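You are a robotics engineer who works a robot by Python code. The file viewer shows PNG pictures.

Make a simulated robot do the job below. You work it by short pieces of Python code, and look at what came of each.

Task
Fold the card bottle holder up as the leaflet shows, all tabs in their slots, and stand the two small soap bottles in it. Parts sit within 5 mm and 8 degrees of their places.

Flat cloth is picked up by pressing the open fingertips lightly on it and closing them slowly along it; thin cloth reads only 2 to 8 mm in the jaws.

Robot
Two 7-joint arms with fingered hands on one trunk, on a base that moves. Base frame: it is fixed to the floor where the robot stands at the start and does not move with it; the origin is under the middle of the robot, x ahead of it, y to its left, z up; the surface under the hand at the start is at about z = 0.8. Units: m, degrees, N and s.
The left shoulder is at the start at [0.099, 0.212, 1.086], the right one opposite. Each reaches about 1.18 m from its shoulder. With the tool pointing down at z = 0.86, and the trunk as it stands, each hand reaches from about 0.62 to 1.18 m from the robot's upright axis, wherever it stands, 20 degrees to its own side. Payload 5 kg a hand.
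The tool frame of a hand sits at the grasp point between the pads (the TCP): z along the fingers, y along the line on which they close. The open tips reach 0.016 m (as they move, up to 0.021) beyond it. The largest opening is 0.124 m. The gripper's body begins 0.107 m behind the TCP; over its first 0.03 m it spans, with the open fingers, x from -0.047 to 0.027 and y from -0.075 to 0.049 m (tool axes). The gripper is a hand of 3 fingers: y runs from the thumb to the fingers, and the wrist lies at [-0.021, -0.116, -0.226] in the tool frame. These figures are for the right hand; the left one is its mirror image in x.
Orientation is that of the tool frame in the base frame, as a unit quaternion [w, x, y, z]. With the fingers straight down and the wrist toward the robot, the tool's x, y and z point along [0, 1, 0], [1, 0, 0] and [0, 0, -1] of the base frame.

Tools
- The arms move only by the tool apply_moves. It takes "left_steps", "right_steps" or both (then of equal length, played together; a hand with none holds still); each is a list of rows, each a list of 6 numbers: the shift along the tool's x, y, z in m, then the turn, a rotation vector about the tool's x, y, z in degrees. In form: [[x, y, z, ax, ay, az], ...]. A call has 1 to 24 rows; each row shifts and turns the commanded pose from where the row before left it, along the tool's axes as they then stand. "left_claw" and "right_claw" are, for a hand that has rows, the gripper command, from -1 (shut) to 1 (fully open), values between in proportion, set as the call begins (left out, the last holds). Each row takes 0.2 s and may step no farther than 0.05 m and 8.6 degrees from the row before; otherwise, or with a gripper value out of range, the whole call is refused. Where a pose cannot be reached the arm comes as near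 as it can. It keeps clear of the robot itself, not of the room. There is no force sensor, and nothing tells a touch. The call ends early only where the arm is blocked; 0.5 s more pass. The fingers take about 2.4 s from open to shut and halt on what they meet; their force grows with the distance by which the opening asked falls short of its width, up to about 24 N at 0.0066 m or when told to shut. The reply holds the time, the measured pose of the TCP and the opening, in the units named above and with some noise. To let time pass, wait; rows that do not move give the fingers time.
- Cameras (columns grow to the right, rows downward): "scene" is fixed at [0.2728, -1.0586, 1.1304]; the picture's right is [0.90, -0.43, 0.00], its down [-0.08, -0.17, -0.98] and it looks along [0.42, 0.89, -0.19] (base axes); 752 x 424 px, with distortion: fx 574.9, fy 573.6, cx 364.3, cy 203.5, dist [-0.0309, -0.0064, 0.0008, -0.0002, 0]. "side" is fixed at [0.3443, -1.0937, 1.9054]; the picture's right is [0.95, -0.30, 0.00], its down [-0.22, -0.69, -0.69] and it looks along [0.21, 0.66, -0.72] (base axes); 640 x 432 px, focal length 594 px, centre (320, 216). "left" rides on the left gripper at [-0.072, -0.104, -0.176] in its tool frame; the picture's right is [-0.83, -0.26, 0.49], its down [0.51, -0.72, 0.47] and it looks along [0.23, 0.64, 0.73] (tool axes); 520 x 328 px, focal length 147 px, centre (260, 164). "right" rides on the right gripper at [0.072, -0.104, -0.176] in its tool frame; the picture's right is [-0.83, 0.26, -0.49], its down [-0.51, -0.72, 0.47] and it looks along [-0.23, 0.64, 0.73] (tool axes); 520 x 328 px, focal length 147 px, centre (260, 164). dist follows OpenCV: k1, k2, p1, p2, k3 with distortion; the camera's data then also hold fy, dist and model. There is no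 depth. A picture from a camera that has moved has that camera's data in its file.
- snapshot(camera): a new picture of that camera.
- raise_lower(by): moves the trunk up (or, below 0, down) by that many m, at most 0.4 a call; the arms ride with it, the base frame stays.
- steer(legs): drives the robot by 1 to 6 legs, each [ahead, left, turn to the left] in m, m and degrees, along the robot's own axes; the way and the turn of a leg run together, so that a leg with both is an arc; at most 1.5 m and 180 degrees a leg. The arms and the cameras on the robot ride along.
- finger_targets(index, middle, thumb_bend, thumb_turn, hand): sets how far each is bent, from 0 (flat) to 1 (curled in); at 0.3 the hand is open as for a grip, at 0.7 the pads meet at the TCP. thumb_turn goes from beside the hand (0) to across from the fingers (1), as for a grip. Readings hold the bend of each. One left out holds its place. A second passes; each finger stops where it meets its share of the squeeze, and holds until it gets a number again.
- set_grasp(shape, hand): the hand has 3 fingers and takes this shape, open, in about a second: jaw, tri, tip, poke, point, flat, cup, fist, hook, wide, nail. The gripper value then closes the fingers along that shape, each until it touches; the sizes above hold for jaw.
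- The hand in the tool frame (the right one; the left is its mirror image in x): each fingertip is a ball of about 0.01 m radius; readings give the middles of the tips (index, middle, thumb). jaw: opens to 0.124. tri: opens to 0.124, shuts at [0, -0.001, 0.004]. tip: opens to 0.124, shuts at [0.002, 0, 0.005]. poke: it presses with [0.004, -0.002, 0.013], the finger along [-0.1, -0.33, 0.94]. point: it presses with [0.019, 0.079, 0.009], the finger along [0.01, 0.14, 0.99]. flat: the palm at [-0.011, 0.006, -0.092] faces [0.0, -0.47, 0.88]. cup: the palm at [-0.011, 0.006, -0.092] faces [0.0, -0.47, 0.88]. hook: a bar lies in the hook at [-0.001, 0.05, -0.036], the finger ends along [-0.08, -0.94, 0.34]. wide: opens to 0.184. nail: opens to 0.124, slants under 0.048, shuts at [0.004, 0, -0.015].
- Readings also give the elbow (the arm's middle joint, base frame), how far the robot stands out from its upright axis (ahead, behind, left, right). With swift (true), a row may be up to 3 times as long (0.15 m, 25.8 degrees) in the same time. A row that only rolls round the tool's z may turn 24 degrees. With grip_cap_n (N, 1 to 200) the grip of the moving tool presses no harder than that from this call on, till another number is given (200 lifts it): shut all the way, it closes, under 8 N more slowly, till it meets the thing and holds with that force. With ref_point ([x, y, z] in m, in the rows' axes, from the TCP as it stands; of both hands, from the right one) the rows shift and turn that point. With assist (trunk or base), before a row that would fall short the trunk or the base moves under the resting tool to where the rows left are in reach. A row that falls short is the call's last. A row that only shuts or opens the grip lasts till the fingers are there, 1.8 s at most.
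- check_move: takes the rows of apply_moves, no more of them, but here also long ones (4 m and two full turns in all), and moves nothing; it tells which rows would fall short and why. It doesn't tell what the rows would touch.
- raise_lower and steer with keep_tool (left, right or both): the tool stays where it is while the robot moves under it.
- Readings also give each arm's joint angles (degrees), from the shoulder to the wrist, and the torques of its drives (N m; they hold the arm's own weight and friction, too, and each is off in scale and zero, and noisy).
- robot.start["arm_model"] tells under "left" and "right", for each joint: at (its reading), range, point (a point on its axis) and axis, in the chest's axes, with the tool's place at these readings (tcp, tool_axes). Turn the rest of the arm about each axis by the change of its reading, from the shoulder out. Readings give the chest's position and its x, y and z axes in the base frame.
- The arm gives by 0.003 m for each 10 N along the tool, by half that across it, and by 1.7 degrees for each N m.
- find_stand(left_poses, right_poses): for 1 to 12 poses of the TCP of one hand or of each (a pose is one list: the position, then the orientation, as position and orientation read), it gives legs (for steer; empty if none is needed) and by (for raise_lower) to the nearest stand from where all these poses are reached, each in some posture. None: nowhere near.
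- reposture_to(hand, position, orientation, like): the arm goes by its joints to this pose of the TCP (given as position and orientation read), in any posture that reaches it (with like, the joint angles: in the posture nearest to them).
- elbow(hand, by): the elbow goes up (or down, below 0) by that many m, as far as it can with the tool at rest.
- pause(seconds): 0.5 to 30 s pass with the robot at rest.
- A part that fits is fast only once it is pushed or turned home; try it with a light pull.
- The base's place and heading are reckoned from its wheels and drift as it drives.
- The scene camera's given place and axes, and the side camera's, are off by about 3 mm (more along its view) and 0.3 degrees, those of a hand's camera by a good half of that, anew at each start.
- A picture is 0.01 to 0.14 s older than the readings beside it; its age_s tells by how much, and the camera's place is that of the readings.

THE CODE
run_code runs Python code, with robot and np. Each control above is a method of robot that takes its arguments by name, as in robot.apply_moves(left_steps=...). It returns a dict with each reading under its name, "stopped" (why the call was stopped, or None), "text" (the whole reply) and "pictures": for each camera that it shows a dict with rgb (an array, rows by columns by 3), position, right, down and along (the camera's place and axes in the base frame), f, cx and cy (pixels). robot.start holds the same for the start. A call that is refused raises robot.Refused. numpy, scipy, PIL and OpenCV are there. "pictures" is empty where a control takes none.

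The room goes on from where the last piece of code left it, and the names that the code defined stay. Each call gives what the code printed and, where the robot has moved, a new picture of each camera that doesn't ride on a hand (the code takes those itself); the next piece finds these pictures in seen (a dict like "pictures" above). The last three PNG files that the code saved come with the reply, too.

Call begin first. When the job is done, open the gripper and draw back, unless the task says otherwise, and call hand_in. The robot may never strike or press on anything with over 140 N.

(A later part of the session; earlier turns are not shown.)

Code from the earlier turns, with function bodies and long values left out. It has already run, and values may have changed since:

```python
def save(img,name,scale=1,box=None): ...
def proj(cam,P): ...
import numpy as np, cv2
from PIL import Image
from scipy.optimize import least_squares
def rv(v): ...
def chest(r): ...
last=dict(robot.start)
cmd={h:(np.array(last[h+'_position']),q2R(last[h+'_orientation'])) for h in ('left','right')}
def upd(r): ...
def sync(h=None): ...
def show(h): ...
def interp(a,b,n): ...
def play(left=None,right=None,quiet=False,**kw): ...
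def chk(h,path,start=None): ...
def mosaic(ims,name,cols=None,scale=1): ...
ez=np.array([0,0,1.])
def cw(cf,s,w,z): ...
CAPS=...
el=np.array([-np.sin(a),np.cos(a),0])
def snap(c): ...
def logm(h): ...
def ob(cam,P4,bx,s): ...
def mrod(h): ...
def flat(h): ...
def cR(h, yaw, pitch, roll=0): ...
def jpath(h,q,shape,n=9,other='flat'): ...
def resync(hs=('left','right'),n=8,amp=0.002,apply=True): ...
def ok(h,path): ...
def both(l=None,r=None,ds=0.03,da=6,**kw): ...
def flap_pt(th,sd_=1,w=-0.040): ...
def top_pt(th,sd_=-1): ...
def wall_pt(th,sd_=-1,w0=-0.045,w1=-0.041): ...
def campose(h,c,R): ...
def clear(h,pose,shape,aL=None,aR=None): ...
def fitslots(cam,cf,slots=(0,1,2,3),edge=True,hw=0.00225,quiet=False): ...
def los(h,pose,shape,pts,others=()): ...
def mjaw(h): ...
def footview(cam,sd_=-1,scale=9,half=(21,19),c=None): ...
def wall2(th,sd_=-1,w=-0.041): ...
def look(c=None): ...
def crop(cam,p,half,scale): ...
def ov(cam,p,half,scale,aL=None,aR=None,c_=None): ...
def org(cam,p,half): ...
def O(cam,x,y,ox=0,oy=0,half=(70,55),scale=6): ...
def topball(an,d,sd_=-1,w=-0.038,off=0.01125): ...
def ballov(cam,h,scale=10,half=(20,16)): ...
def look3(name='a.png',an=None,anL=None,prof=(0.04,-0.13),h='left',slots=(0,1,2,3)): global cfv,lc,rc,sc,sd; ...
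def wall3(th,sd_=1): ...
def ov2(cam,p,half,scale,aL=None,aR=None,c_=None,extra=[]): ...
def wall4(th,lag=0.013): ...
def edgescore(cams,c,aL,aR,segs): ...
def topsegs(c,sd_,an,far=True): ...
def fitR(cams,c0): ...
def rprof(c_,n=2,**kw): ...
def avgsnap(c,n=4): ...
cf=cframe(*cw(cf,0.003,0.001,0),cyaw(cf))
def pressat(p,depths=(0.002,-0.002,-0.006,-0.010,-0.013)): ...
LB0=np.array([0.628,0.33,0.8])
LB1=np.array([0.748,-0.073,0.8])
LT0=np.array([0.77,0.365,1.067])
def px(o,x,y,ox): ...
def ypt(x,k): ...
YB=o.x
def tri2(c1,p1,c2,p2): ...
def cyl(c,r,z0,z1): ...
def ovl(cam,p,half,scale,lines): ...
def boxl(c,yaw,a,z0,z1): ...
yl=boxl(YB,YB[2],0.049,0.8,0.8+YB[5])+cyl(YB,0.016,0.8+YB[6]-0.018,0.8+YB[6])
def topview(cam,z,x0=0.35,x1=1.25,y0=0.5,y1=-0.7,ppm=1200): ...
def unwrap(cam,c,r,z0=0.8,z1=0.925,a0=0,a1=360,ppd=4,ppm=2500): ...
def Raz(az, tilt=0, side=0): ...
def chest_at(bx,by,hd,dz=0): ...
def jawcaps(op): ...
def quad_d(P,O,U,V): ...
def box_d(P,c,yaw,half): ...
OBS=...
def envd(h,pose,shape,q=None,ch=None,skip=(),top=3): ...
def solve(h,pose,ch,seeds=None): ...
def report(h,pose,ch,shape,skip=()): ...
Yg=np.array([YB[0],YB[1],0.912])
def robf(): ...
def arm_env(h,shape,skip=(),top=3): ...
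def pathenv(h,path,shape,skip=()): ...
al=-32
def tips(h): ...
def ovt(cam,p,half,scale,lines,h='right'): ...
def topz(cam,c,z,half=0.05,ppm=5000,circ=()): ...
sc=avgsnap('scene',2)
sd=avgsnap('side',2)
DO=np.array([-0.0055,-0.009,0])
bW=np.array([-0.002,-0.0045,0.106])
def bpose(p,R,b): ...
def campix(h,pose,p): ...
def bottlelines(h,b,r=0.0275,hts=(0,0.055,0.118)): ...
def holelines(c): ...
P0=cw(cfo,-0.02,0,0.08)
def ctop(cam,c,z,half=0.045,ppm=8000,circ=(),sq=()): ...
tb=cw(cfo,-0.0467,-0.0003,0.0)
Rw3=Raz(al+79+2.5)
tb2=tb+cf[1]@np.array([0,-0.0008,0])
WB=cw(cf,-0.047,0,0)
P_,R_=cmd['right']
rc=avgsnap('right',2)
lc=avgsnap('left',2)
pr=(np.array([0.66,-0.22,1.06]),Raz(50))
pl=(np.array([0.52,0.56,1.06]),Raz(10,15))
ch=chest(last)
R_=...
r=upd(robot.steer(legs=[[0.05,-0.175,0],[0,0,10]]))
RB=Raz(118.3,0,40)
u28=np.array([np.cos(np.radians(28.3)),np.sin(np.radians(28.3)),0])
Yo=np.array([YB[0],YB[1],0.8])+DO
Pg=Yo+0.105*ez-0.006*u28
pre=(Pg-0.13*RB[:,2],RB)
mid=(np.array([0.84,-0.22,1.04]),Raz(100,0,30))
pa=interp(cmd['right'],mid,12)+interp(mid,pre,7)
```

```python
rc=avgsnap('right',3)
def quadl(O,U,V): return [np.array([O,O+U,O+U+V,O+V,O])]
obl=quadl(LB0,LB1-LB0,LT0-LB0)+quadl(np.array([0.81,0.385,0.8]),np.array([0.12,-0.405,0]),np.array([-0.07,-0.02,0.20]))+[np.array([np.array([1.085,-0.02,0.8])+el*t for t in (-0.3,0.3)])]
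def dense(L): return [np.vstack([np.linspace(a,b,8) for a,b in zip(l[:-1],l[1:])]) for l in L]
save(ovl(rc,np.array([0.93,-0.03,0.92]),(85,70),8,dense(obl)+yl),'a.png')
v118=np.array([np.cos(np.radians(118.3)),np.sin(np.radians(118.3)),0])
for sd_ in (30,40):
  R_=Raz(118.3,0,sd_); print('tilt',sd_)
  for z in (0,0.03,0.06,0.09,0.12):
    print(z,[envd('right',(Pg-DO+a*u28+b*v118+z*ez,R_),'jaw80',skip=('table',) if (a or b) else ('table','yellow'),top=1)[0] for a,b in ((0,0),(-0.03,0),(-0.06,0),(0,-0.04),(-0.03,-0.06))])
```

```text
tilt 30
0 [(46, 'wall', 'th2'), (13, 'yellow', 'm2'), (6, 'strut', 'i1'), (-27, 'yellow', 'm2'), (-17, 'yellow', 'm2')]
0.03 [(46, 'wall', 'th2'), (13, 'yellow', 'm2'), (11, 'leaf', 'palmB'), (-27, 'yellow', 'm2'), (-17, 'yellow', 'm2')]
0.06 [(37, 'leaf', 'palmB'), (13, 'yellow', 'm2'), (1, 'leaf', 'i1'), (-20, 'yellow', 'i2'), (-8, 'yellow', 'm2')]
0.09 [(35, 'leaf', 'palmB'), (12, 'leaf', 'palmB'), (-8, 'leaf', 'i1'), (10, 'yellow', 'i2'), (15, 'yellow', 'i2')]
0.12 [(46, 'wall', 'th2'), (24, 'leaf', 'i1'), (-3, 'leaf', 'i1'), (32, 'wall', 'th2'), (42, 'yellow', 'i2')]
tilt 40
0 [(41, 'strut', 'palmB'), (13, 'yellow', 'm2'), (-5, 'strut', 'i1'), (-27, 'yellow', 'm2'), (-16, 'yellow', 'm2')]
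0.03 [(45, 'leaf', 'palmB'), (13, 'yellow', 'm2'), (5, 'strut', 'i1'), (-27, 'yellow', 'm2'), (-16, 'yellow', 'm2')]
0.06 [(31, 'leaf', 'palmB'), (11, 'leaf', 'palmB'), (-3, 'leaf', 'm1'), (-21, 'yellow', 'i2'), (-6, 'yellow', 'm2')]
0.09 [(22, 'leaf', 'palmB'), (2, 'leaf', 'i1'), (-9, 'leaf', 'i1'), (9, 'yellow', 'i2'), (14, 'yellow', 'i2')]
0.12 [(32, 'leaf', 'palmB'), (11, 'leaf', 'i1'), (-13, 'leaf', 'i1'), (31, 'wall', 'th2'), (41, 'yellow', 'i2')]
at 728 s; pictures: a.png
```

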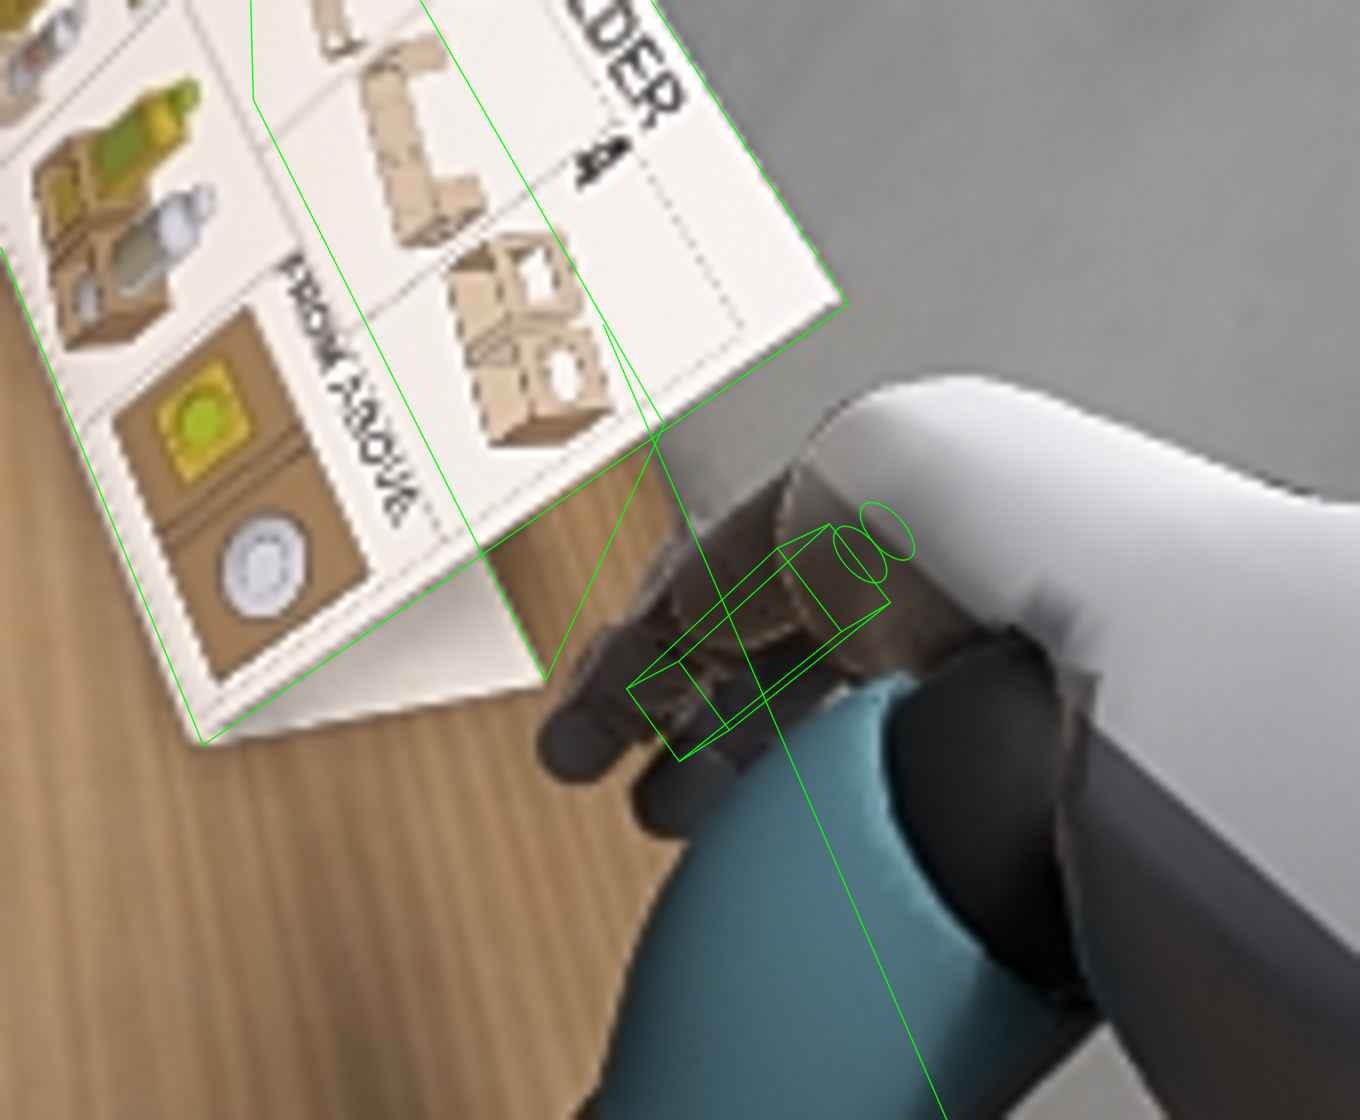

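```python
RB=Raz(118.3,0,30); Yo=np.array([YB[0],YB[1],0.8])
Pg=Yo+0.106*ez-0.005*u28
mid=(np.array([0.86,-0.22,1.05]),Raz(100,0,22)); p1=(Pg-0.03*u28-0.07*v118+0.125*ez,RB); p2=(Pg+0.115*ez,RB)
pa=interp(cmd['right'],mid,10)+interp(mid,p1,8)
print(pathenv('right',pa[1::2]+interp(p1,p2,4)+interp(p2,(Pg,RB),4),'jaw80',('yellow',)))
ok('right',pa+[p2,(Pg,RB)])
play(right=pa,right_claw=0.3,quiet=True); resync(('right',),n=6); play(right=[p1],quiet=True); show('right'); print(arm_env('right','jaw80'))
rc=avgsnap('right',3); sc=avgsnap('scene',2); sd=avgsnap('side',2)
P0=Yo+0.13*ez
mosaic([ovt(rc,P0,(55,60),6,dense(obl[:1]+obl[2:])+yl),ovt(sc,P0,(55,60),6,yl),ovt(sd,P0,(55,60),6,yl)],'a.png',cols=3)
```

```text
[((178, 'leaf', 'm2'), 32, 0.0), ((160, 'leaf', 'm2'), 34, 0.0), ((143, 'leaf', 'm2'), 34, 0.0), ((128, 'leaf', 'm2'), 35, 0.0), ((115, 'leaf', 'm2'), 34, 0.0), ((84, 'leaf', 'm1'), 35, 0.0), ((61, 'leaf', 'm1'), 35, 0.0), ((48, 'leaf', 'i1'), 35, 0.0), ((48, 'wall', 'th2'), 22, 0.0), ((47, 'wall', 'th2'), 21, 0.0), ((46, 'wall', 'th2'), 18, 0.0), ((45, 'wall', 'th2'), 14, 0.0), ((45, 'wall', 'th2'), 6, 0.001), ((36, 'leaf', 'palmB'), 6, 0.0), ((38, 'leaf', 'palmB'), 6, 0.001), ((45, 'wall', 'th2'), 4, 0.002), ((45, 'wall', 'th2'), 2, 0.006)]
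right right hand would fall short: row 19, 20 (row 19: the arm is stretched; short by 0.008 m and 0.0 degrees; the last pose is in reach with the trunk moved by -0.05 m; with assist the robot looks for a place from which the rows are in reach)
right fingertips at the last pose, as now bent (base frame): [[0.98, 0.014, 0.895], [0.998, 0.024, 0.907], [1.04, -0.082, 0.901]]
Traceback (most recent call last):
  File "code151", line 6, in <module>
    ok('right',pa+[p2,(Pg,RB)])
    ~~^^^^^^^^^^^^^^^^^^^^^^^^^
  File "code52", line 15, in ok
    if 'every row is in reach' not in r['text']: print(h,r['text']); raise RuntimeError('not in reach')
                                                                     ^^^^^^^^^^^^^^^^^^^^^^^^^^^^^^^^^^
RuntimeError: not in reach
at 728 s; pictures: scene, side
```

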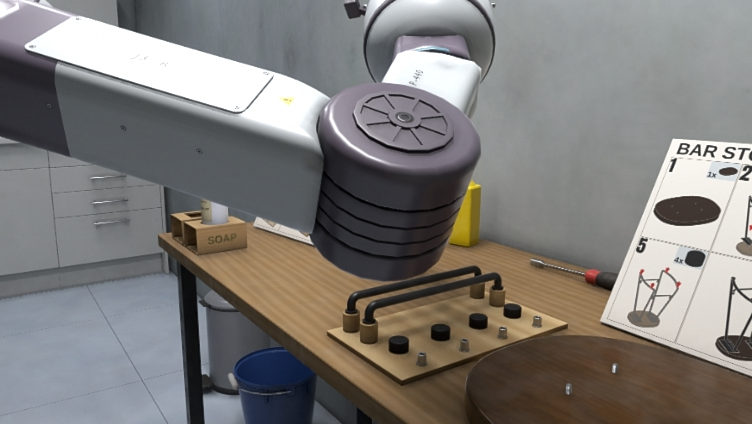

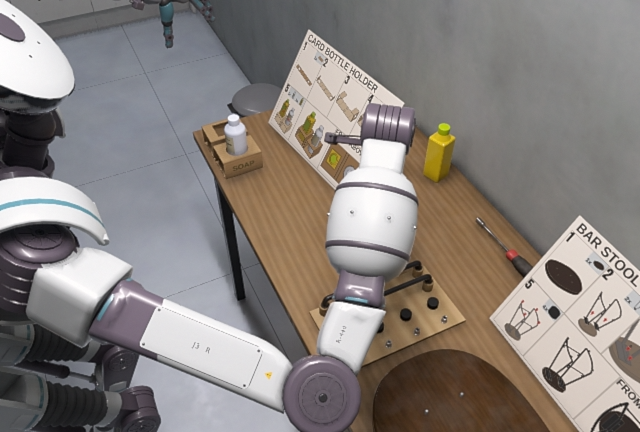

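```python
r=upd(robot.steer(legs=[[0.058,0,0]])); print(r['stopped'],last['robot x, y, heading']); sync()
pa=interp(cmd['right'],mid,10)+interp(mid,p1,8)
print(pathenv('right',pa[1::2]+interp(p1,p2,4)+interp(p2,(Pg,RB),4),'jaw80',('yellow',)))
ok('right',pa+[p2,(Pg,RB)])
play(right=pa,right_claw=0.3,quiet=True); resync(('right',),n=6); play(right=[p1],quiet=True); show('right'); print(arm_env('right','jaw80'))
rc=avgsnap('right',3); sc=avgsnap('scene',2); sd=avgsnap('side',2)
P0=Yo+0.13*ez
mosaic([ovt(rc,P0,(55,60),6,dense(obl[:1]+obl[2:])+yl),ovt(sc,P0,(55,60),6,yl),ovt(sd,P0,(55,60),6,yl)],'a.png',cols=3)
```

```text
None [0.0332, -0.2151, 10.1]
[((155, 'leaf', 'i2'), 32, 0.0), ((144, 'leaf', 'm1'), 34, 0.0), ((134, 'leaf', 'm1'), 34, 0.0), ((124, 'leaf', 'm2'), 35, 0.0), ((115, 'leaf', 'm2'), 35, 0.0), ((84, 'leaf', 'm1'), 35, 0.0), ((61, 'leaf', 'm1'), 35, 0.0), ((48, 'leaf', 'i1'), 35, 0.0), ((48, 'wall', 'th2'), 35, 0.0), ((47, 'wall', 'th2'), 36, 0.0), ((46, 'wall', 'th2'), 36, 0.0), ((45, 'wall', 'th2'), 36, 0.0), ((45, 'wall', 'th2'), 35, 0.0), ((36, 'leaf', 'palmB'), 35, 0.0), ((38, 'leaf', 'palmB'), 35, 0.0), ((45, 'wall', 'th2'), 35, 0.0), ((45, 'wall', 'th2'), 35, 0.0)]
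right mean [ 0.89 -0.87 -0.77 -0.15  0.03 -0.01] sd [0.41 0.4  0.43 0.08 0.04 0.04]
right P [ 1.0188 -0.1062  1.0309] err mm [ 1.1  1.4 -0.1] rot [-0.  0. -0.] w 0.0813 q [104.8, 17.9, -44.6, 52.6, 87.5, -80.6, -93.4]
[(48, 'wall', 'th2'), (48, 'yellow', 'i2'), (60, 'leaf', 'i1')]
at 739 s; pictures: scene, side, a.png
```

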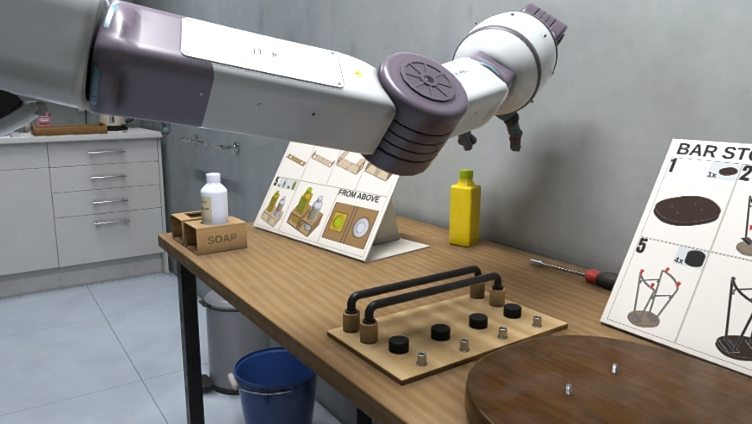

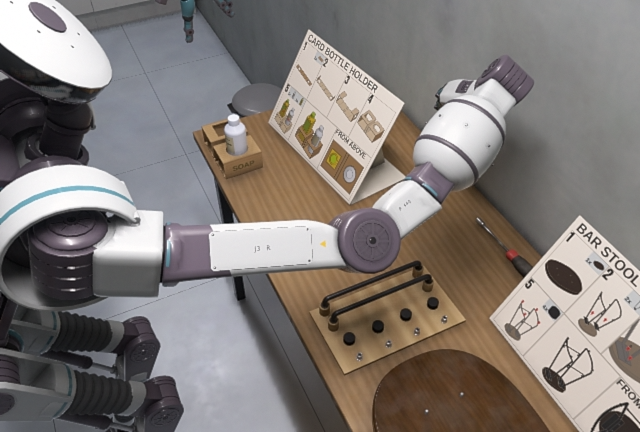

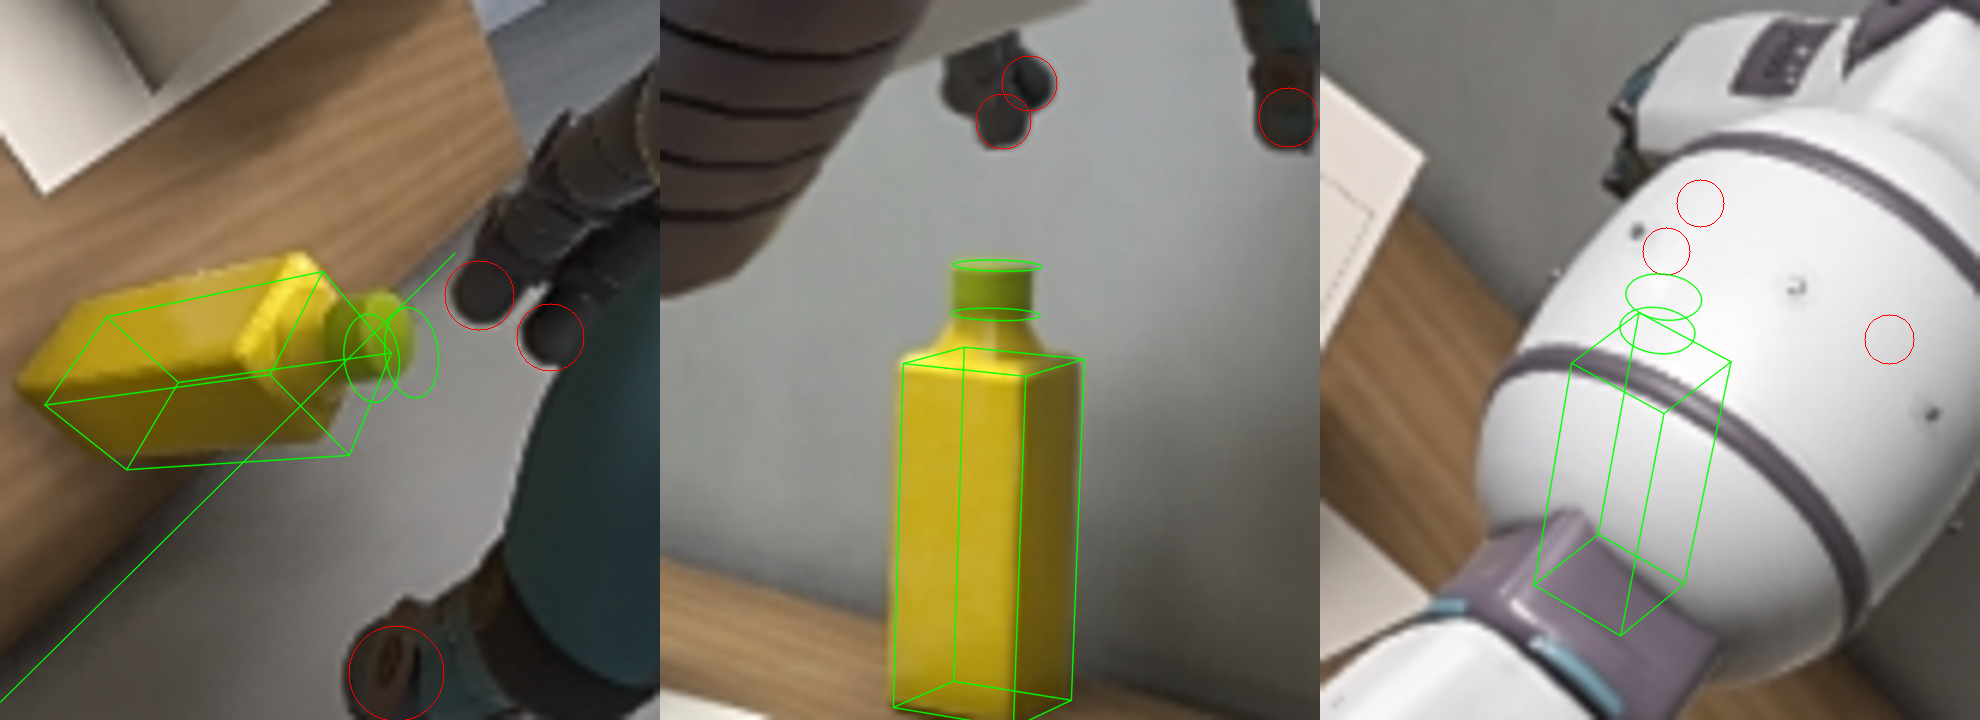

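```python
o_=org(rc,P0,(55,60))
ob=[(o_+np.array(p)/6,k) for p,k in (((78,303),(0,0)),((15,383),(1,0)),((100,453),(2,0)),((303,250),(0,1)),((238,357),(1,1)),((325,440),(2,1)),((385,337),(-1,2)))]
f=least_squares(lambda x:np.concatenate([proj(rc,ypt(np.r_[x[:3],x[3],x[3],0.13,0.1655],k))[0]-p for p,k in ob]),[1.01,-0.03,28,0.05])
print(np.round(f.x,4),np.round(f.fun,1))
Yo=np.array([f.x[0],f.x[1],0.8]); yawY=f.x[2]; DO=Yo-np.array([YB[0],YB[1],0.8]); print(DO)
ylo=boxl(Yo,yawY,0.05,0.8,0.93)+cyl(Yo,0.0155,0.947,0.9655)
save(ovl(rc,P0,(110,90),6,dense([l+DO for l in obl])+ylo),'a.png')
```

```text
[ 1.0042 -0.039  27.4305  0.0483] [ 0.4 -0.2 -0.1  1.  -0.3  0.6 -0.8  0.3  0.4 -0.6 -0.3 -0.1  0.6 -0.7]
[-0.0111 -0.0096  0.    ]
at 739 s; pictures: a.png
```

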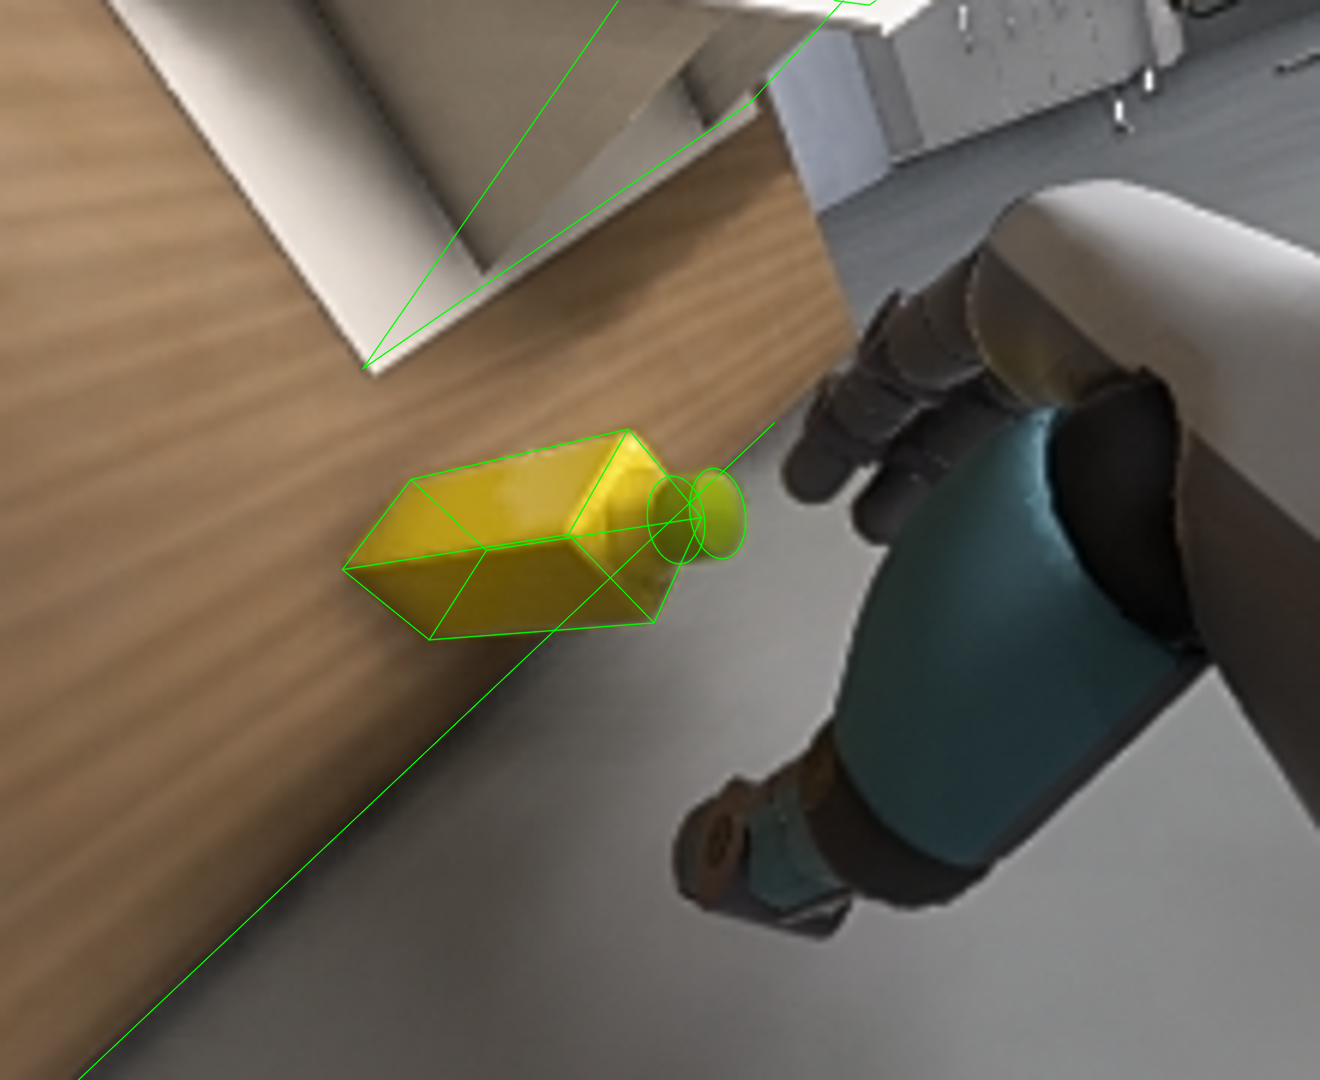

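```python
OBS0=dict(OBS)
for k in OBS0: OBS[k]=(lambda f: (lambda P: f(P-DO)))(OBS0[k])
RB=Raz(90+27.8,0,30); u28=np.array([np.cos(np.radians(27.8)),np.sin(np.radians(27.8)),0]); v118=np.cross(ez,u28)
Pg=Yo+0.106*ez-0.005*u28
p2=(Pg+0.115*ez,RB)
pa=interp(cmd['right'],p2,5); pb=interp(p2,(Pg+0.05*ez,RB),4)
print(pathenv('right',pa+pb+[(Pg,RB)],'jaw80',('yellow',)))
play(right=pa+pb,quiet=True)
rc=avgsnap('right',2); sc=avgsnap('scene',2)
a=[ovt(rc,P0,(60,60),5,ylo),crop(sc,P0,(60,60),5)]
mosaic(a,'a.png',cols=2)
```

```text
[((38, 'wall', 'th2'), 35, 0.0), ((40, 'wall', 'th2'), 35, 0.0), ((41, 'wall', 'th2'), 36, 0.0), ((43, 'wall', 'th2'), 37, 0.0), ((45, 'wall', 'th2'), 37, 0.0), ((39, 'leaf', 'palmB'), 37, 0.0), ((35, 'leaf', 'palmB'), 37, 0.0), ((36, 'leaf', 'palmB'), 37, 0.0), ((41, 'leaf', 'palmB'), 37, 0.0), ((45, 'wall', 'th2'), 37, 0.0)]
at 741 s; pictures: scene, side, a.png
```

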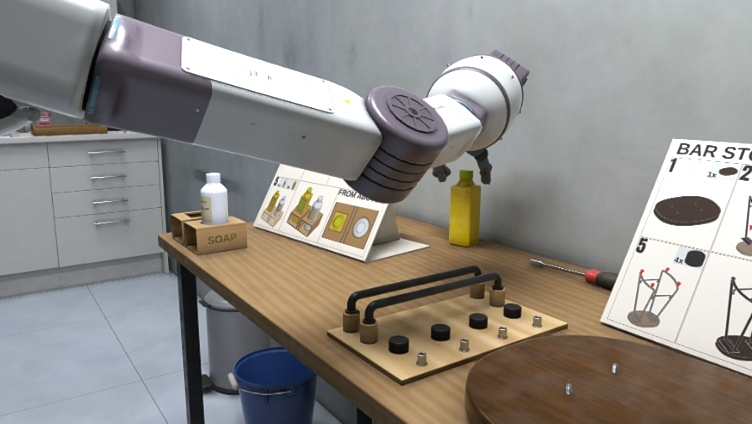

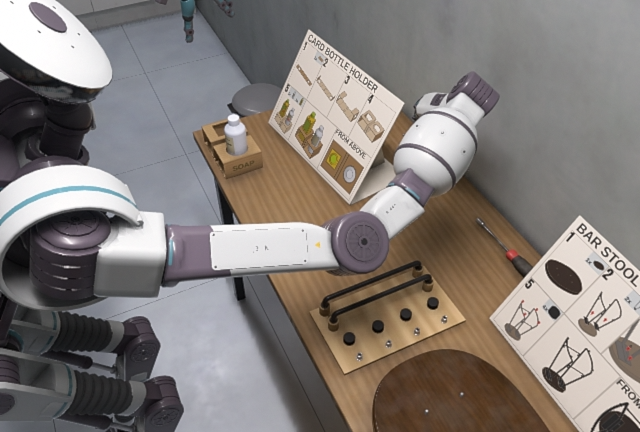

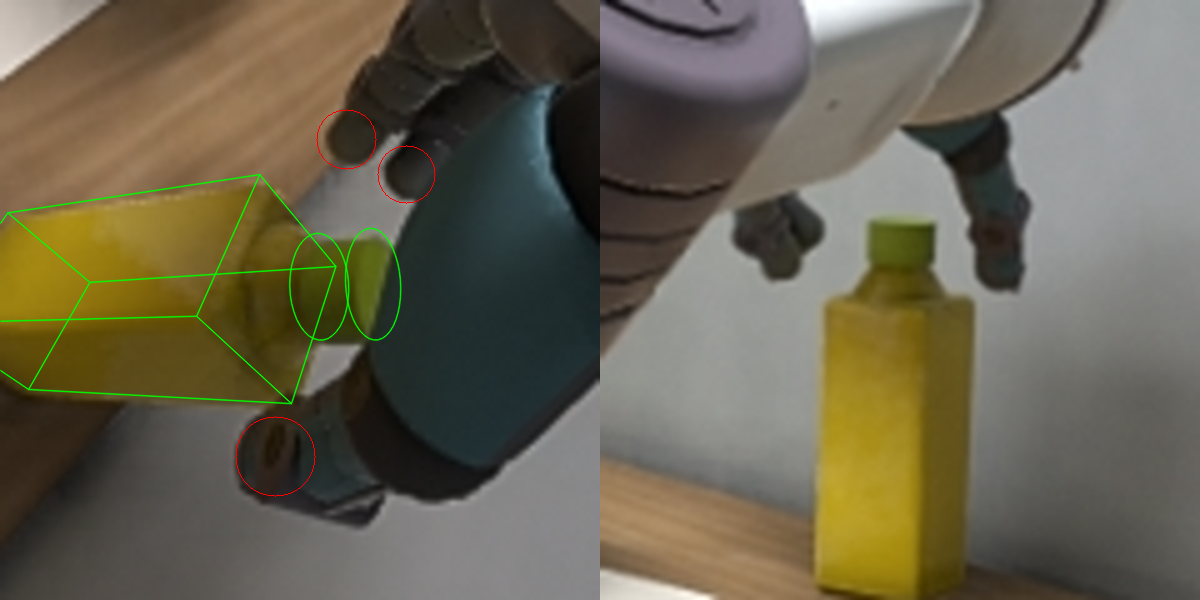

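```python
Pg=Pg-0.002*v118; Yo=Yo-0.002*v118; ylo=boxl(Yo,yawY,0.05,0.8,0.93)+cyl(Yo,0.0155,0.947,0.9655)
play(right=interp(cmd['right'],(Pg,RB),5),quiet=True)
P0=Yo+0.10*ez
a=[ovt(snap('right'),P0,(65,65),4,ylo),crop(snap('scene'),P0,(65,65),4)]
play(right=[cmd['right']]*2,right_claw=0.05,grip_cap_n=14,quiet=True)
play(right=[cmd['right']]*6,right_claw=-1,grip_cap_n=14,quiet=True)
print(last['right_grip_width'],last['right_fingertips'],last['right_bend'],last['right_joint torques'])
b=[ovt(snap('right'),P0,(65,65),4,ylo),crop(snap('scene'),P0,(65,65),4)]
play(right=[(Pg+d*ez,RB) for d in (0.003,0.007,0.012)],quiet=True)
print(last['right_grip_width'],last['right_fingertips'],last['right_bend'],last['right_joint torques']); show('right')
c=[ovt(snap('right'),P0,(65,65),4,[l+0.012*ez for l in ylo]),crop(snap('scene'),P0,(65,65),4)]
mosaic([a[0],b[0],c[0],a[1],b[1],c[1]],'a.png',cols=3)
```

```text
0.043 [[0.0091, 0.0273, 0.0047], [-0.0165, 0.0267, 0.0054], [0.0001, -0.0398, 0.0042]] [0.59, 0.59, 0.55, 1.0] [50.51, 1.65, 11.78, 8.66, 1.16, 0.59, 0.14]
0.0428 [[0.0091, 0.0273, 0.0047], [-0.0165, 0.0267, 0.0054], [0.0001, -0.0398, 0.0042]] [0.58, 0.59, 0.55, 1.0] [53.99, 2.08, 12.56, 9.59, 1.48, 1.07, 0.17]
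right P [ 1.0013 -0.0413  0.9166] err mm [ 0.6  1.8 -1.4] rot [-0.2  0.1 -0. ] w 0.0428 q [97.9, 14.1, -47.4, 53.0, 84.3, -72.2, -93.8]
at 747 s; pictures: scene, side, a.png
```

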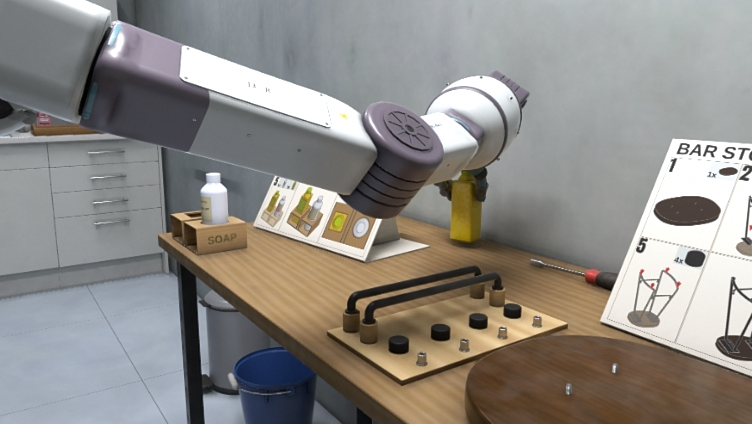

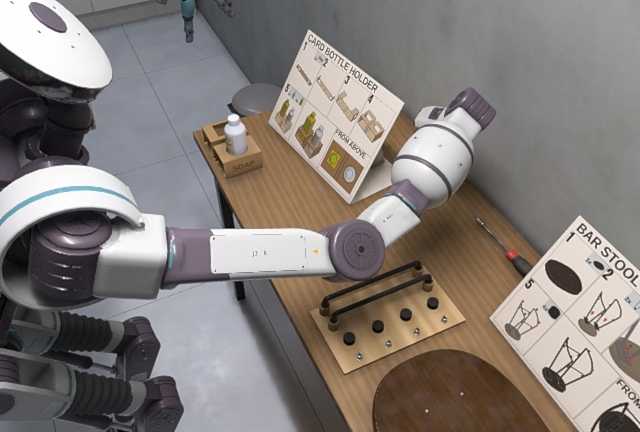

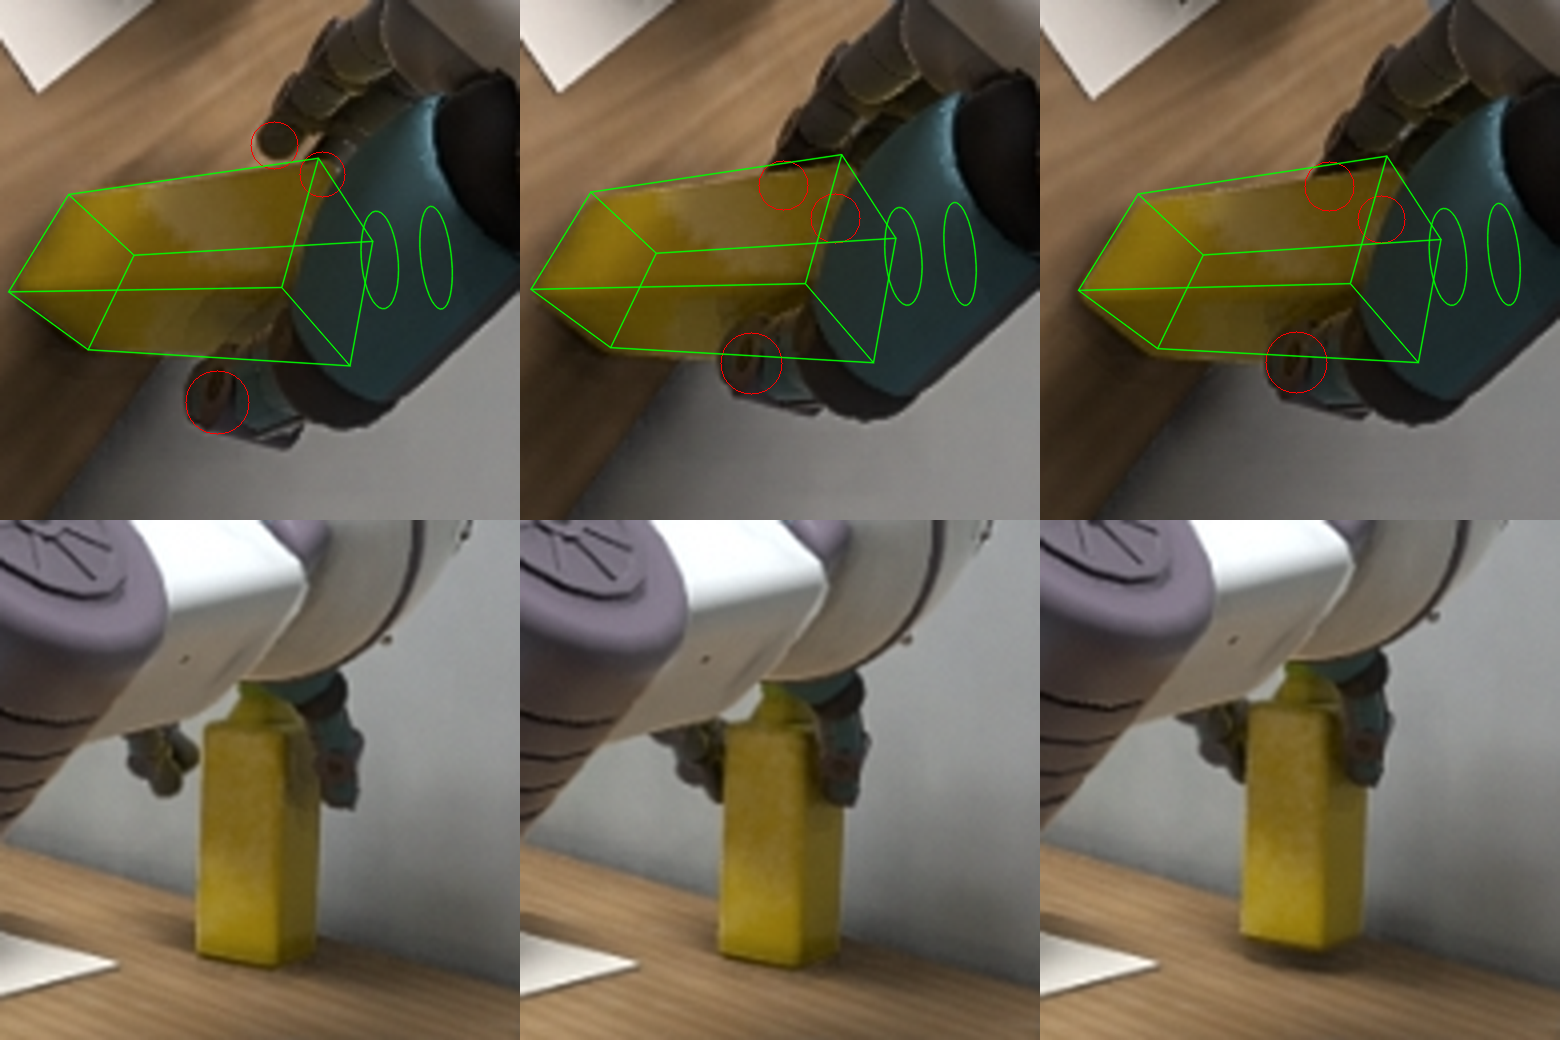

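```python
bY=RB.T@(Yo-0.002*v118-Pg); print(np.round(bY,4))
upY=RB.T@ez
CAPS['jawY']=jawcaps(0.05)+[('bottle',tuple(bY+0.03*upY),tuple(bY+0.135*upY),0.036)]
def ypose(p,rot): return bpose(p,rv([0,0,rot])@RB,bY)
w1=ypose([Yo[0]+0.002,Yo[1]-0.01,0.835],0); w2=ypose([0.985,-0.16,0.845],0); w3=ypose([0.86,-0.20,0.845],-15); w4=ypose([0.70,-0.185,0.845],-30)
pa=interp(cmd['right'],w1,2)+interp(w1,w2,6)+interp(w2,w3,7)+interp(w3,w4,8)
print(pathenv('right',pa[::2],'jawY',('yellow','table')))
ok('right',pa); play(right=pa,quiet=True); show('right'); print(last['right_fingertips'],arm_env('right','jawY',('yellow',)))
lc=avgsnap('left',2); rc=avgsnap('right',2)
mosaic([lc['rgb'],rc['rgb']],'a.png',cols=2,scale=1.8)
```

```text
[ 0.0487 -0.002   0.0943]
[((33, 'wall', 'bottle'), 37, 0.0), ((39, 'wall', 'bottle'), 40, 0.0), ((51, 'wall', 'bottle'), 39, 0.0), ((64, 'wall', 'bottle'), 38, 0.0), ((79, 'tray', 'upper'), 39, 0.0), ((71, 'tray', 'upper'), 41, 0.0), ((71, 'leaf', 'm1'), 44, 0.0), ((77, 'leaf', 'm1'), 43, 0.0), ((79, 'leaf', 'm1'), 35, 0.0), ((83, 'leaf', 'm2'), 28, 0.0), ((82, 'leaf', 'bottle'), 21, 0.0), ((91, 'leaf', 'bottle'), 15, 0.0)]
right P [ 0.6959 -0.1824  0.9497] err mm [ 0.8  0.4 -1.3] rot [-0.   0.1  0.1] w 0.0427 q [76.3, 45.9, -44.9, 128.5, 55.4, -72.0, -22.2]
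[[0.0079, 0.0274, 0.0055], [-0.0165, 0.0267, 0.0054], [0.0001, -0.0398, 0.0042]] [(39, 'table', 'bottle'), (91, 'leaf', 'bottle'), (106, 'tray', 'fore')]
at 752 s; pictures: scene, side, a.png
```

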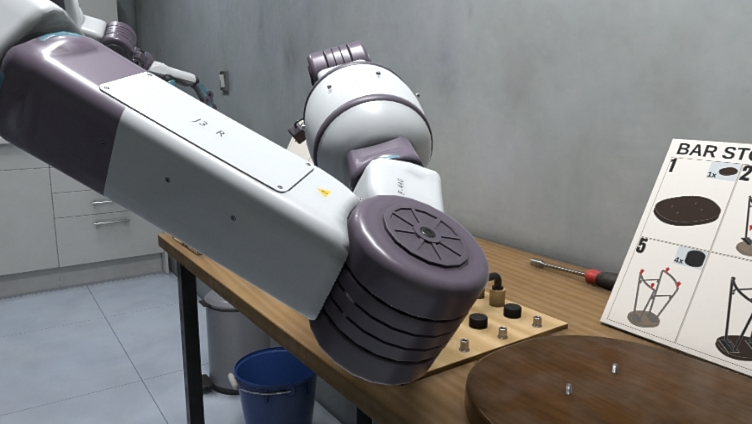

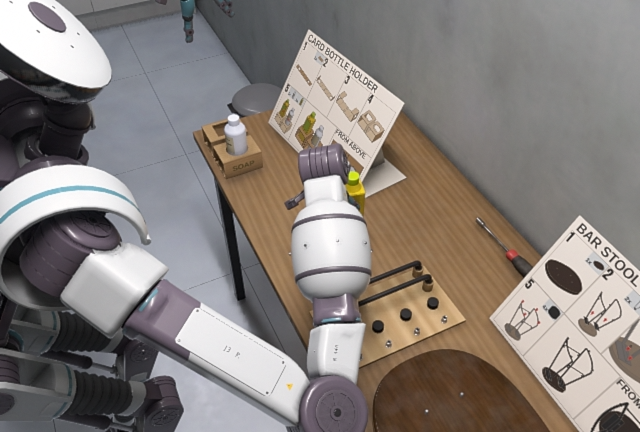

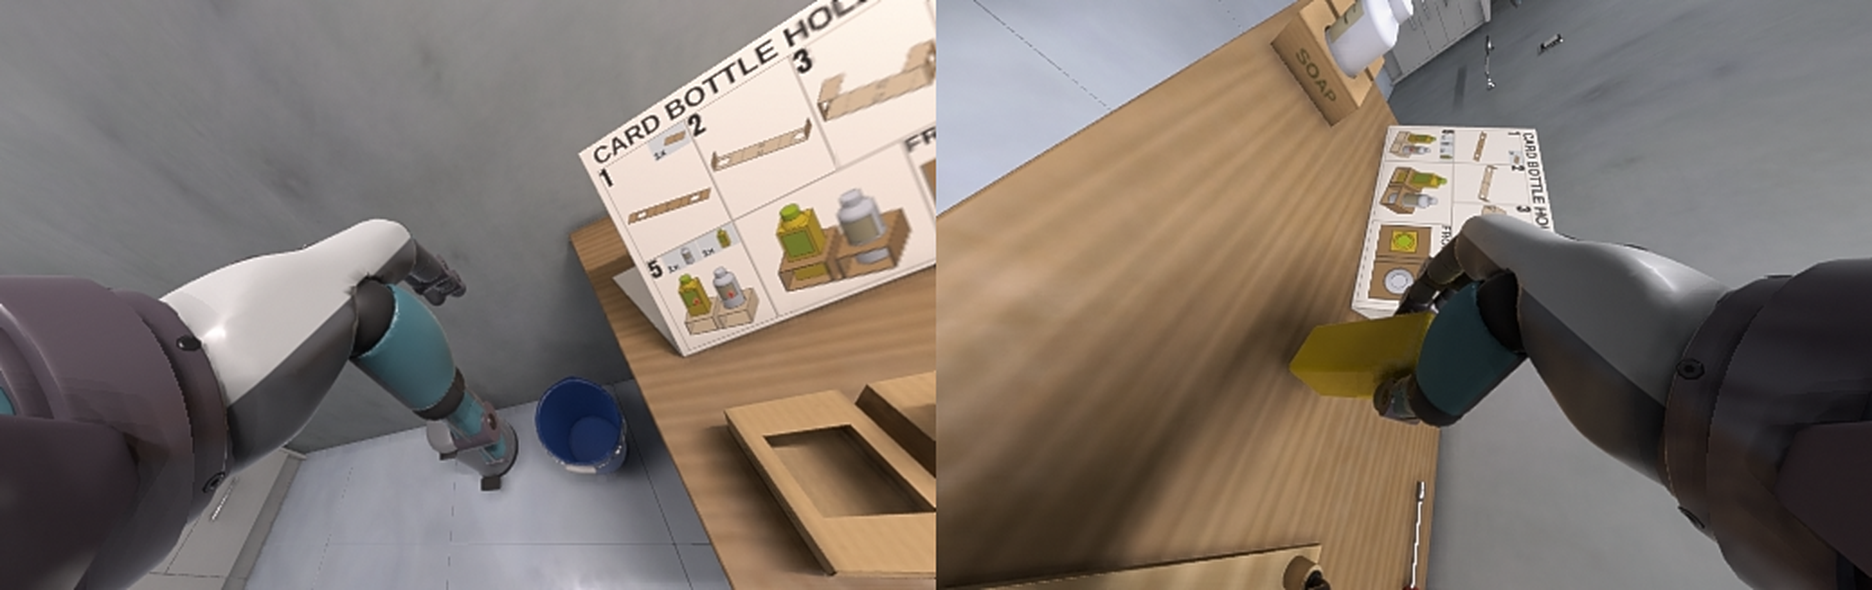

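```python
pl=(cmd['left'][0]+np.array([0.02,-0.03,0.02]),Raz(-35,25))
print(np.round(cmd['left'][0],3),pathenv('left',interp(cmd['left'],pl,4),'jaw124'))
both(l=pl,quiet=True)
lc=avgsnap('left',2)
pb_=cmd['right'][0]+cmd['right'][1]@bY
mosaic([np.array(Image.fromarray(lc['rgb']).resize((1040,656),Image.LANCZOS)),crop(lc,pb_+0.09*ez,(41,41),8)],'a.png',cols=2)
save(crop(lc,pb_+0.09*ez,(41,41),8),'b.png')
```

```text
[0.513 0.488 1.061] [((194, 'leaf', 'i2'), 27, 0.0), ((181, 'leaf', 'i2'), 32, 0.0), ((175, 'leaf', 'i2'), 25, 0.0), ((170, 'leaf', 'm2'), 17, 0.0)]
at 754 s; pictures: scene, side, b.png
```

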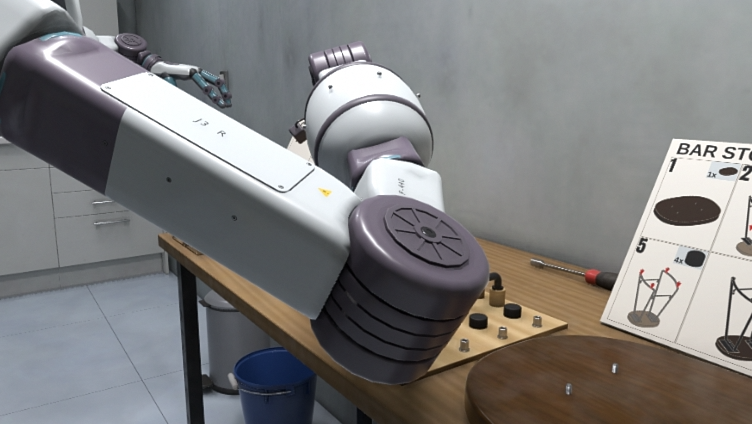

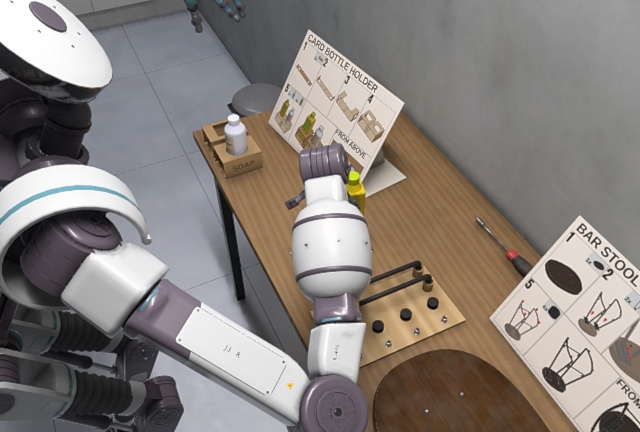

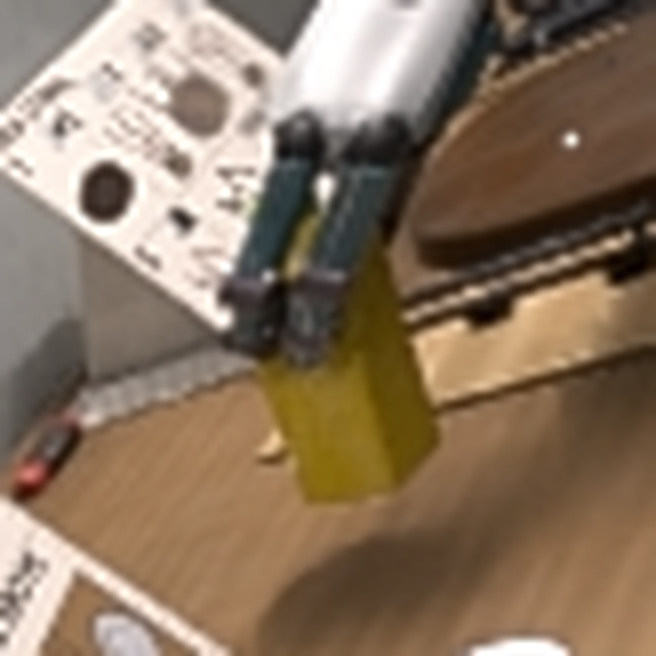

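```python
ch=chest(last); B,Rb,hd=robf()
def chest_for(bx,by,h_):
    Rz=rv([0,0,h_-hd]); return (np.array([bx,by,0])+Rz@(ch[0]-B),Rz@ch[1])
HLo=cw(cf,0.049,0,0)+DO
def mg(h,pose,c,shape,skip):
    b=solve(h,pose,c)
    if b is None: return None
    return int(b[1]),envd(h,pose,shape,b[0],c,skip,1)[0][0]
for bs in ((-0.15,-0.2,10),(-0.2,-0.05,0),(-0.25,0.05,0),(-0.2,0.1,-10),(-0.25,-0.1,10)):
    c2=chest_for(*bs); print('base',bs,'place L',mg('left',(HLo+0.112*ez,Raz(8)),c2,'jaw80',('yellow','holder')),mg('left',(HLo+0.19*ez,Raz(8)),c2,'jaw80',('yellow','holder')),'R',mg('right',(HLo+0.112*ez,Raz(8)),c2,'jaw80',('yellow','holder')))
    for p in ((0.62,-0.15),(0.58,-0.02)):
        p=np.array([*p,0.8])
        print('  ',p[:2],'setdown',[(b,mg('right',ypose(p,b-117.8),c2,'jawY',('yellow','table'))) for b in (0,-20,-40,-60)])
        print('      regrip L',[(a,mg('left',(p+0.112*ez,Raz(a)),c2,'jaw80',('yellow',))) for a in (30,50,70,90)])
```

```text
base (-0.15, -0.2, 10) place L (26, 53) (25, 61) R (12, 48)
   [ 0.62 -0.15] setdown [(0, (2, 102)), (-20, (6, 102)), (-40, (3, 102)), (-60, (2, 92))]
      regrip L [(30, (5, 72)), (50, (7, 96)), (70, (5, 96)), (90, (4, 96))]
   [ 0.58 -0.02] setdown [(0, (7, 44)), (-20, (4, 45)), (-40, (2, 80)), (-60, (2, 93))]
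      regrip L [(30, (7, 64)), (50, (4, 96)), (70, (5, 96)), (90, (5, 89))]
base (-0.2, -0.05, 0) place L (20, 53) (20, 61) R (15, 48)
   [ 0.62 -0.15] setdown [(0, (10, 102)), (-20, (4, 102)), (-40, (5, 102)), (-60, (2, 92))]
      regrip L [(30, (5, 64)), (50, (8, 96)), (70, (5, 96)), (90, (3, 96))]
   [ 0.58 -0.02] setdown [(0, (3, 44)), (-20, (6, 45)), (-40, (4, 80)), (-60, (2, 93))]
      regrip L [(30, (2, 48)), (50, (4, 96)), (70, (5, 96)), (90, (3, 89))]
base (-0.25, 0.05, 0) place L (23, 53) (17, 61) R (18, 48)
   [ 0.62 -0.15] setdown [(0, (19, 102)), (-20, (7, 102)), (-40, (5, 102)), (-60, (4, 92))]
      regrip L [(30, (12, 96)), (50, (10, 96)), (70, (5, 96)), (90, None)]
   [ 0.58 -0.02] setdown [(0, (10, 44)), (-20, (4, 45)), (-40, (5, 80)), (-60, (2, 93))]
      regrip L [(30, (5, 58)), (50, (7, 96)), (70, (6, 96)), (90, (3, 89))]
base (-0.2, 0.1, -10) place L (13, 53) (12, 61) R (17, 48)
   [ 0.62 -0.15] setdown [(0, (20, 102)), (-20, (7, 102)), (-40, (6, 102)), (-60, (4, 92))]
      regrip L [(30, (6, 69)), (50, (6, 96)), (70, (6, 96)), (90, (2, 96))]
   [ 0.58 -0.02] setdown [(0, (10, 44)), (-20, (3, 45)), (-40, (5, 80)), (-60, (3, 93))]
      regrip L [(30, (7, 81)), (50, (8, 96)), (70, (3, 96)), (90, (2, 89))]
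base (-0.25, -0.1, 10) place L (33, 53) (27, 61) R (18, 48)
   [ 0.62 -0.15] setdown [(0, (11, 102)), (-20, (3, 102)), (-40, (5, 102)), (-60, (2, 92))]
      regrip L [(30, (14, 96)), (50, (8, 96)), (70, (8, 96)), (90, (4, 96))]
   [ 0.58 -0.02] setdown [(0, (4, 44)), (-20, (4, 45)), (-40, (3, 80)), (-60, (2, 93))]
      regrip L [(30, (11, 79)), (50, (5, 96)), (70, (5, 96)), (90, (3, 89))]
at 754 s; pictures: none, as the robot has not moved
```

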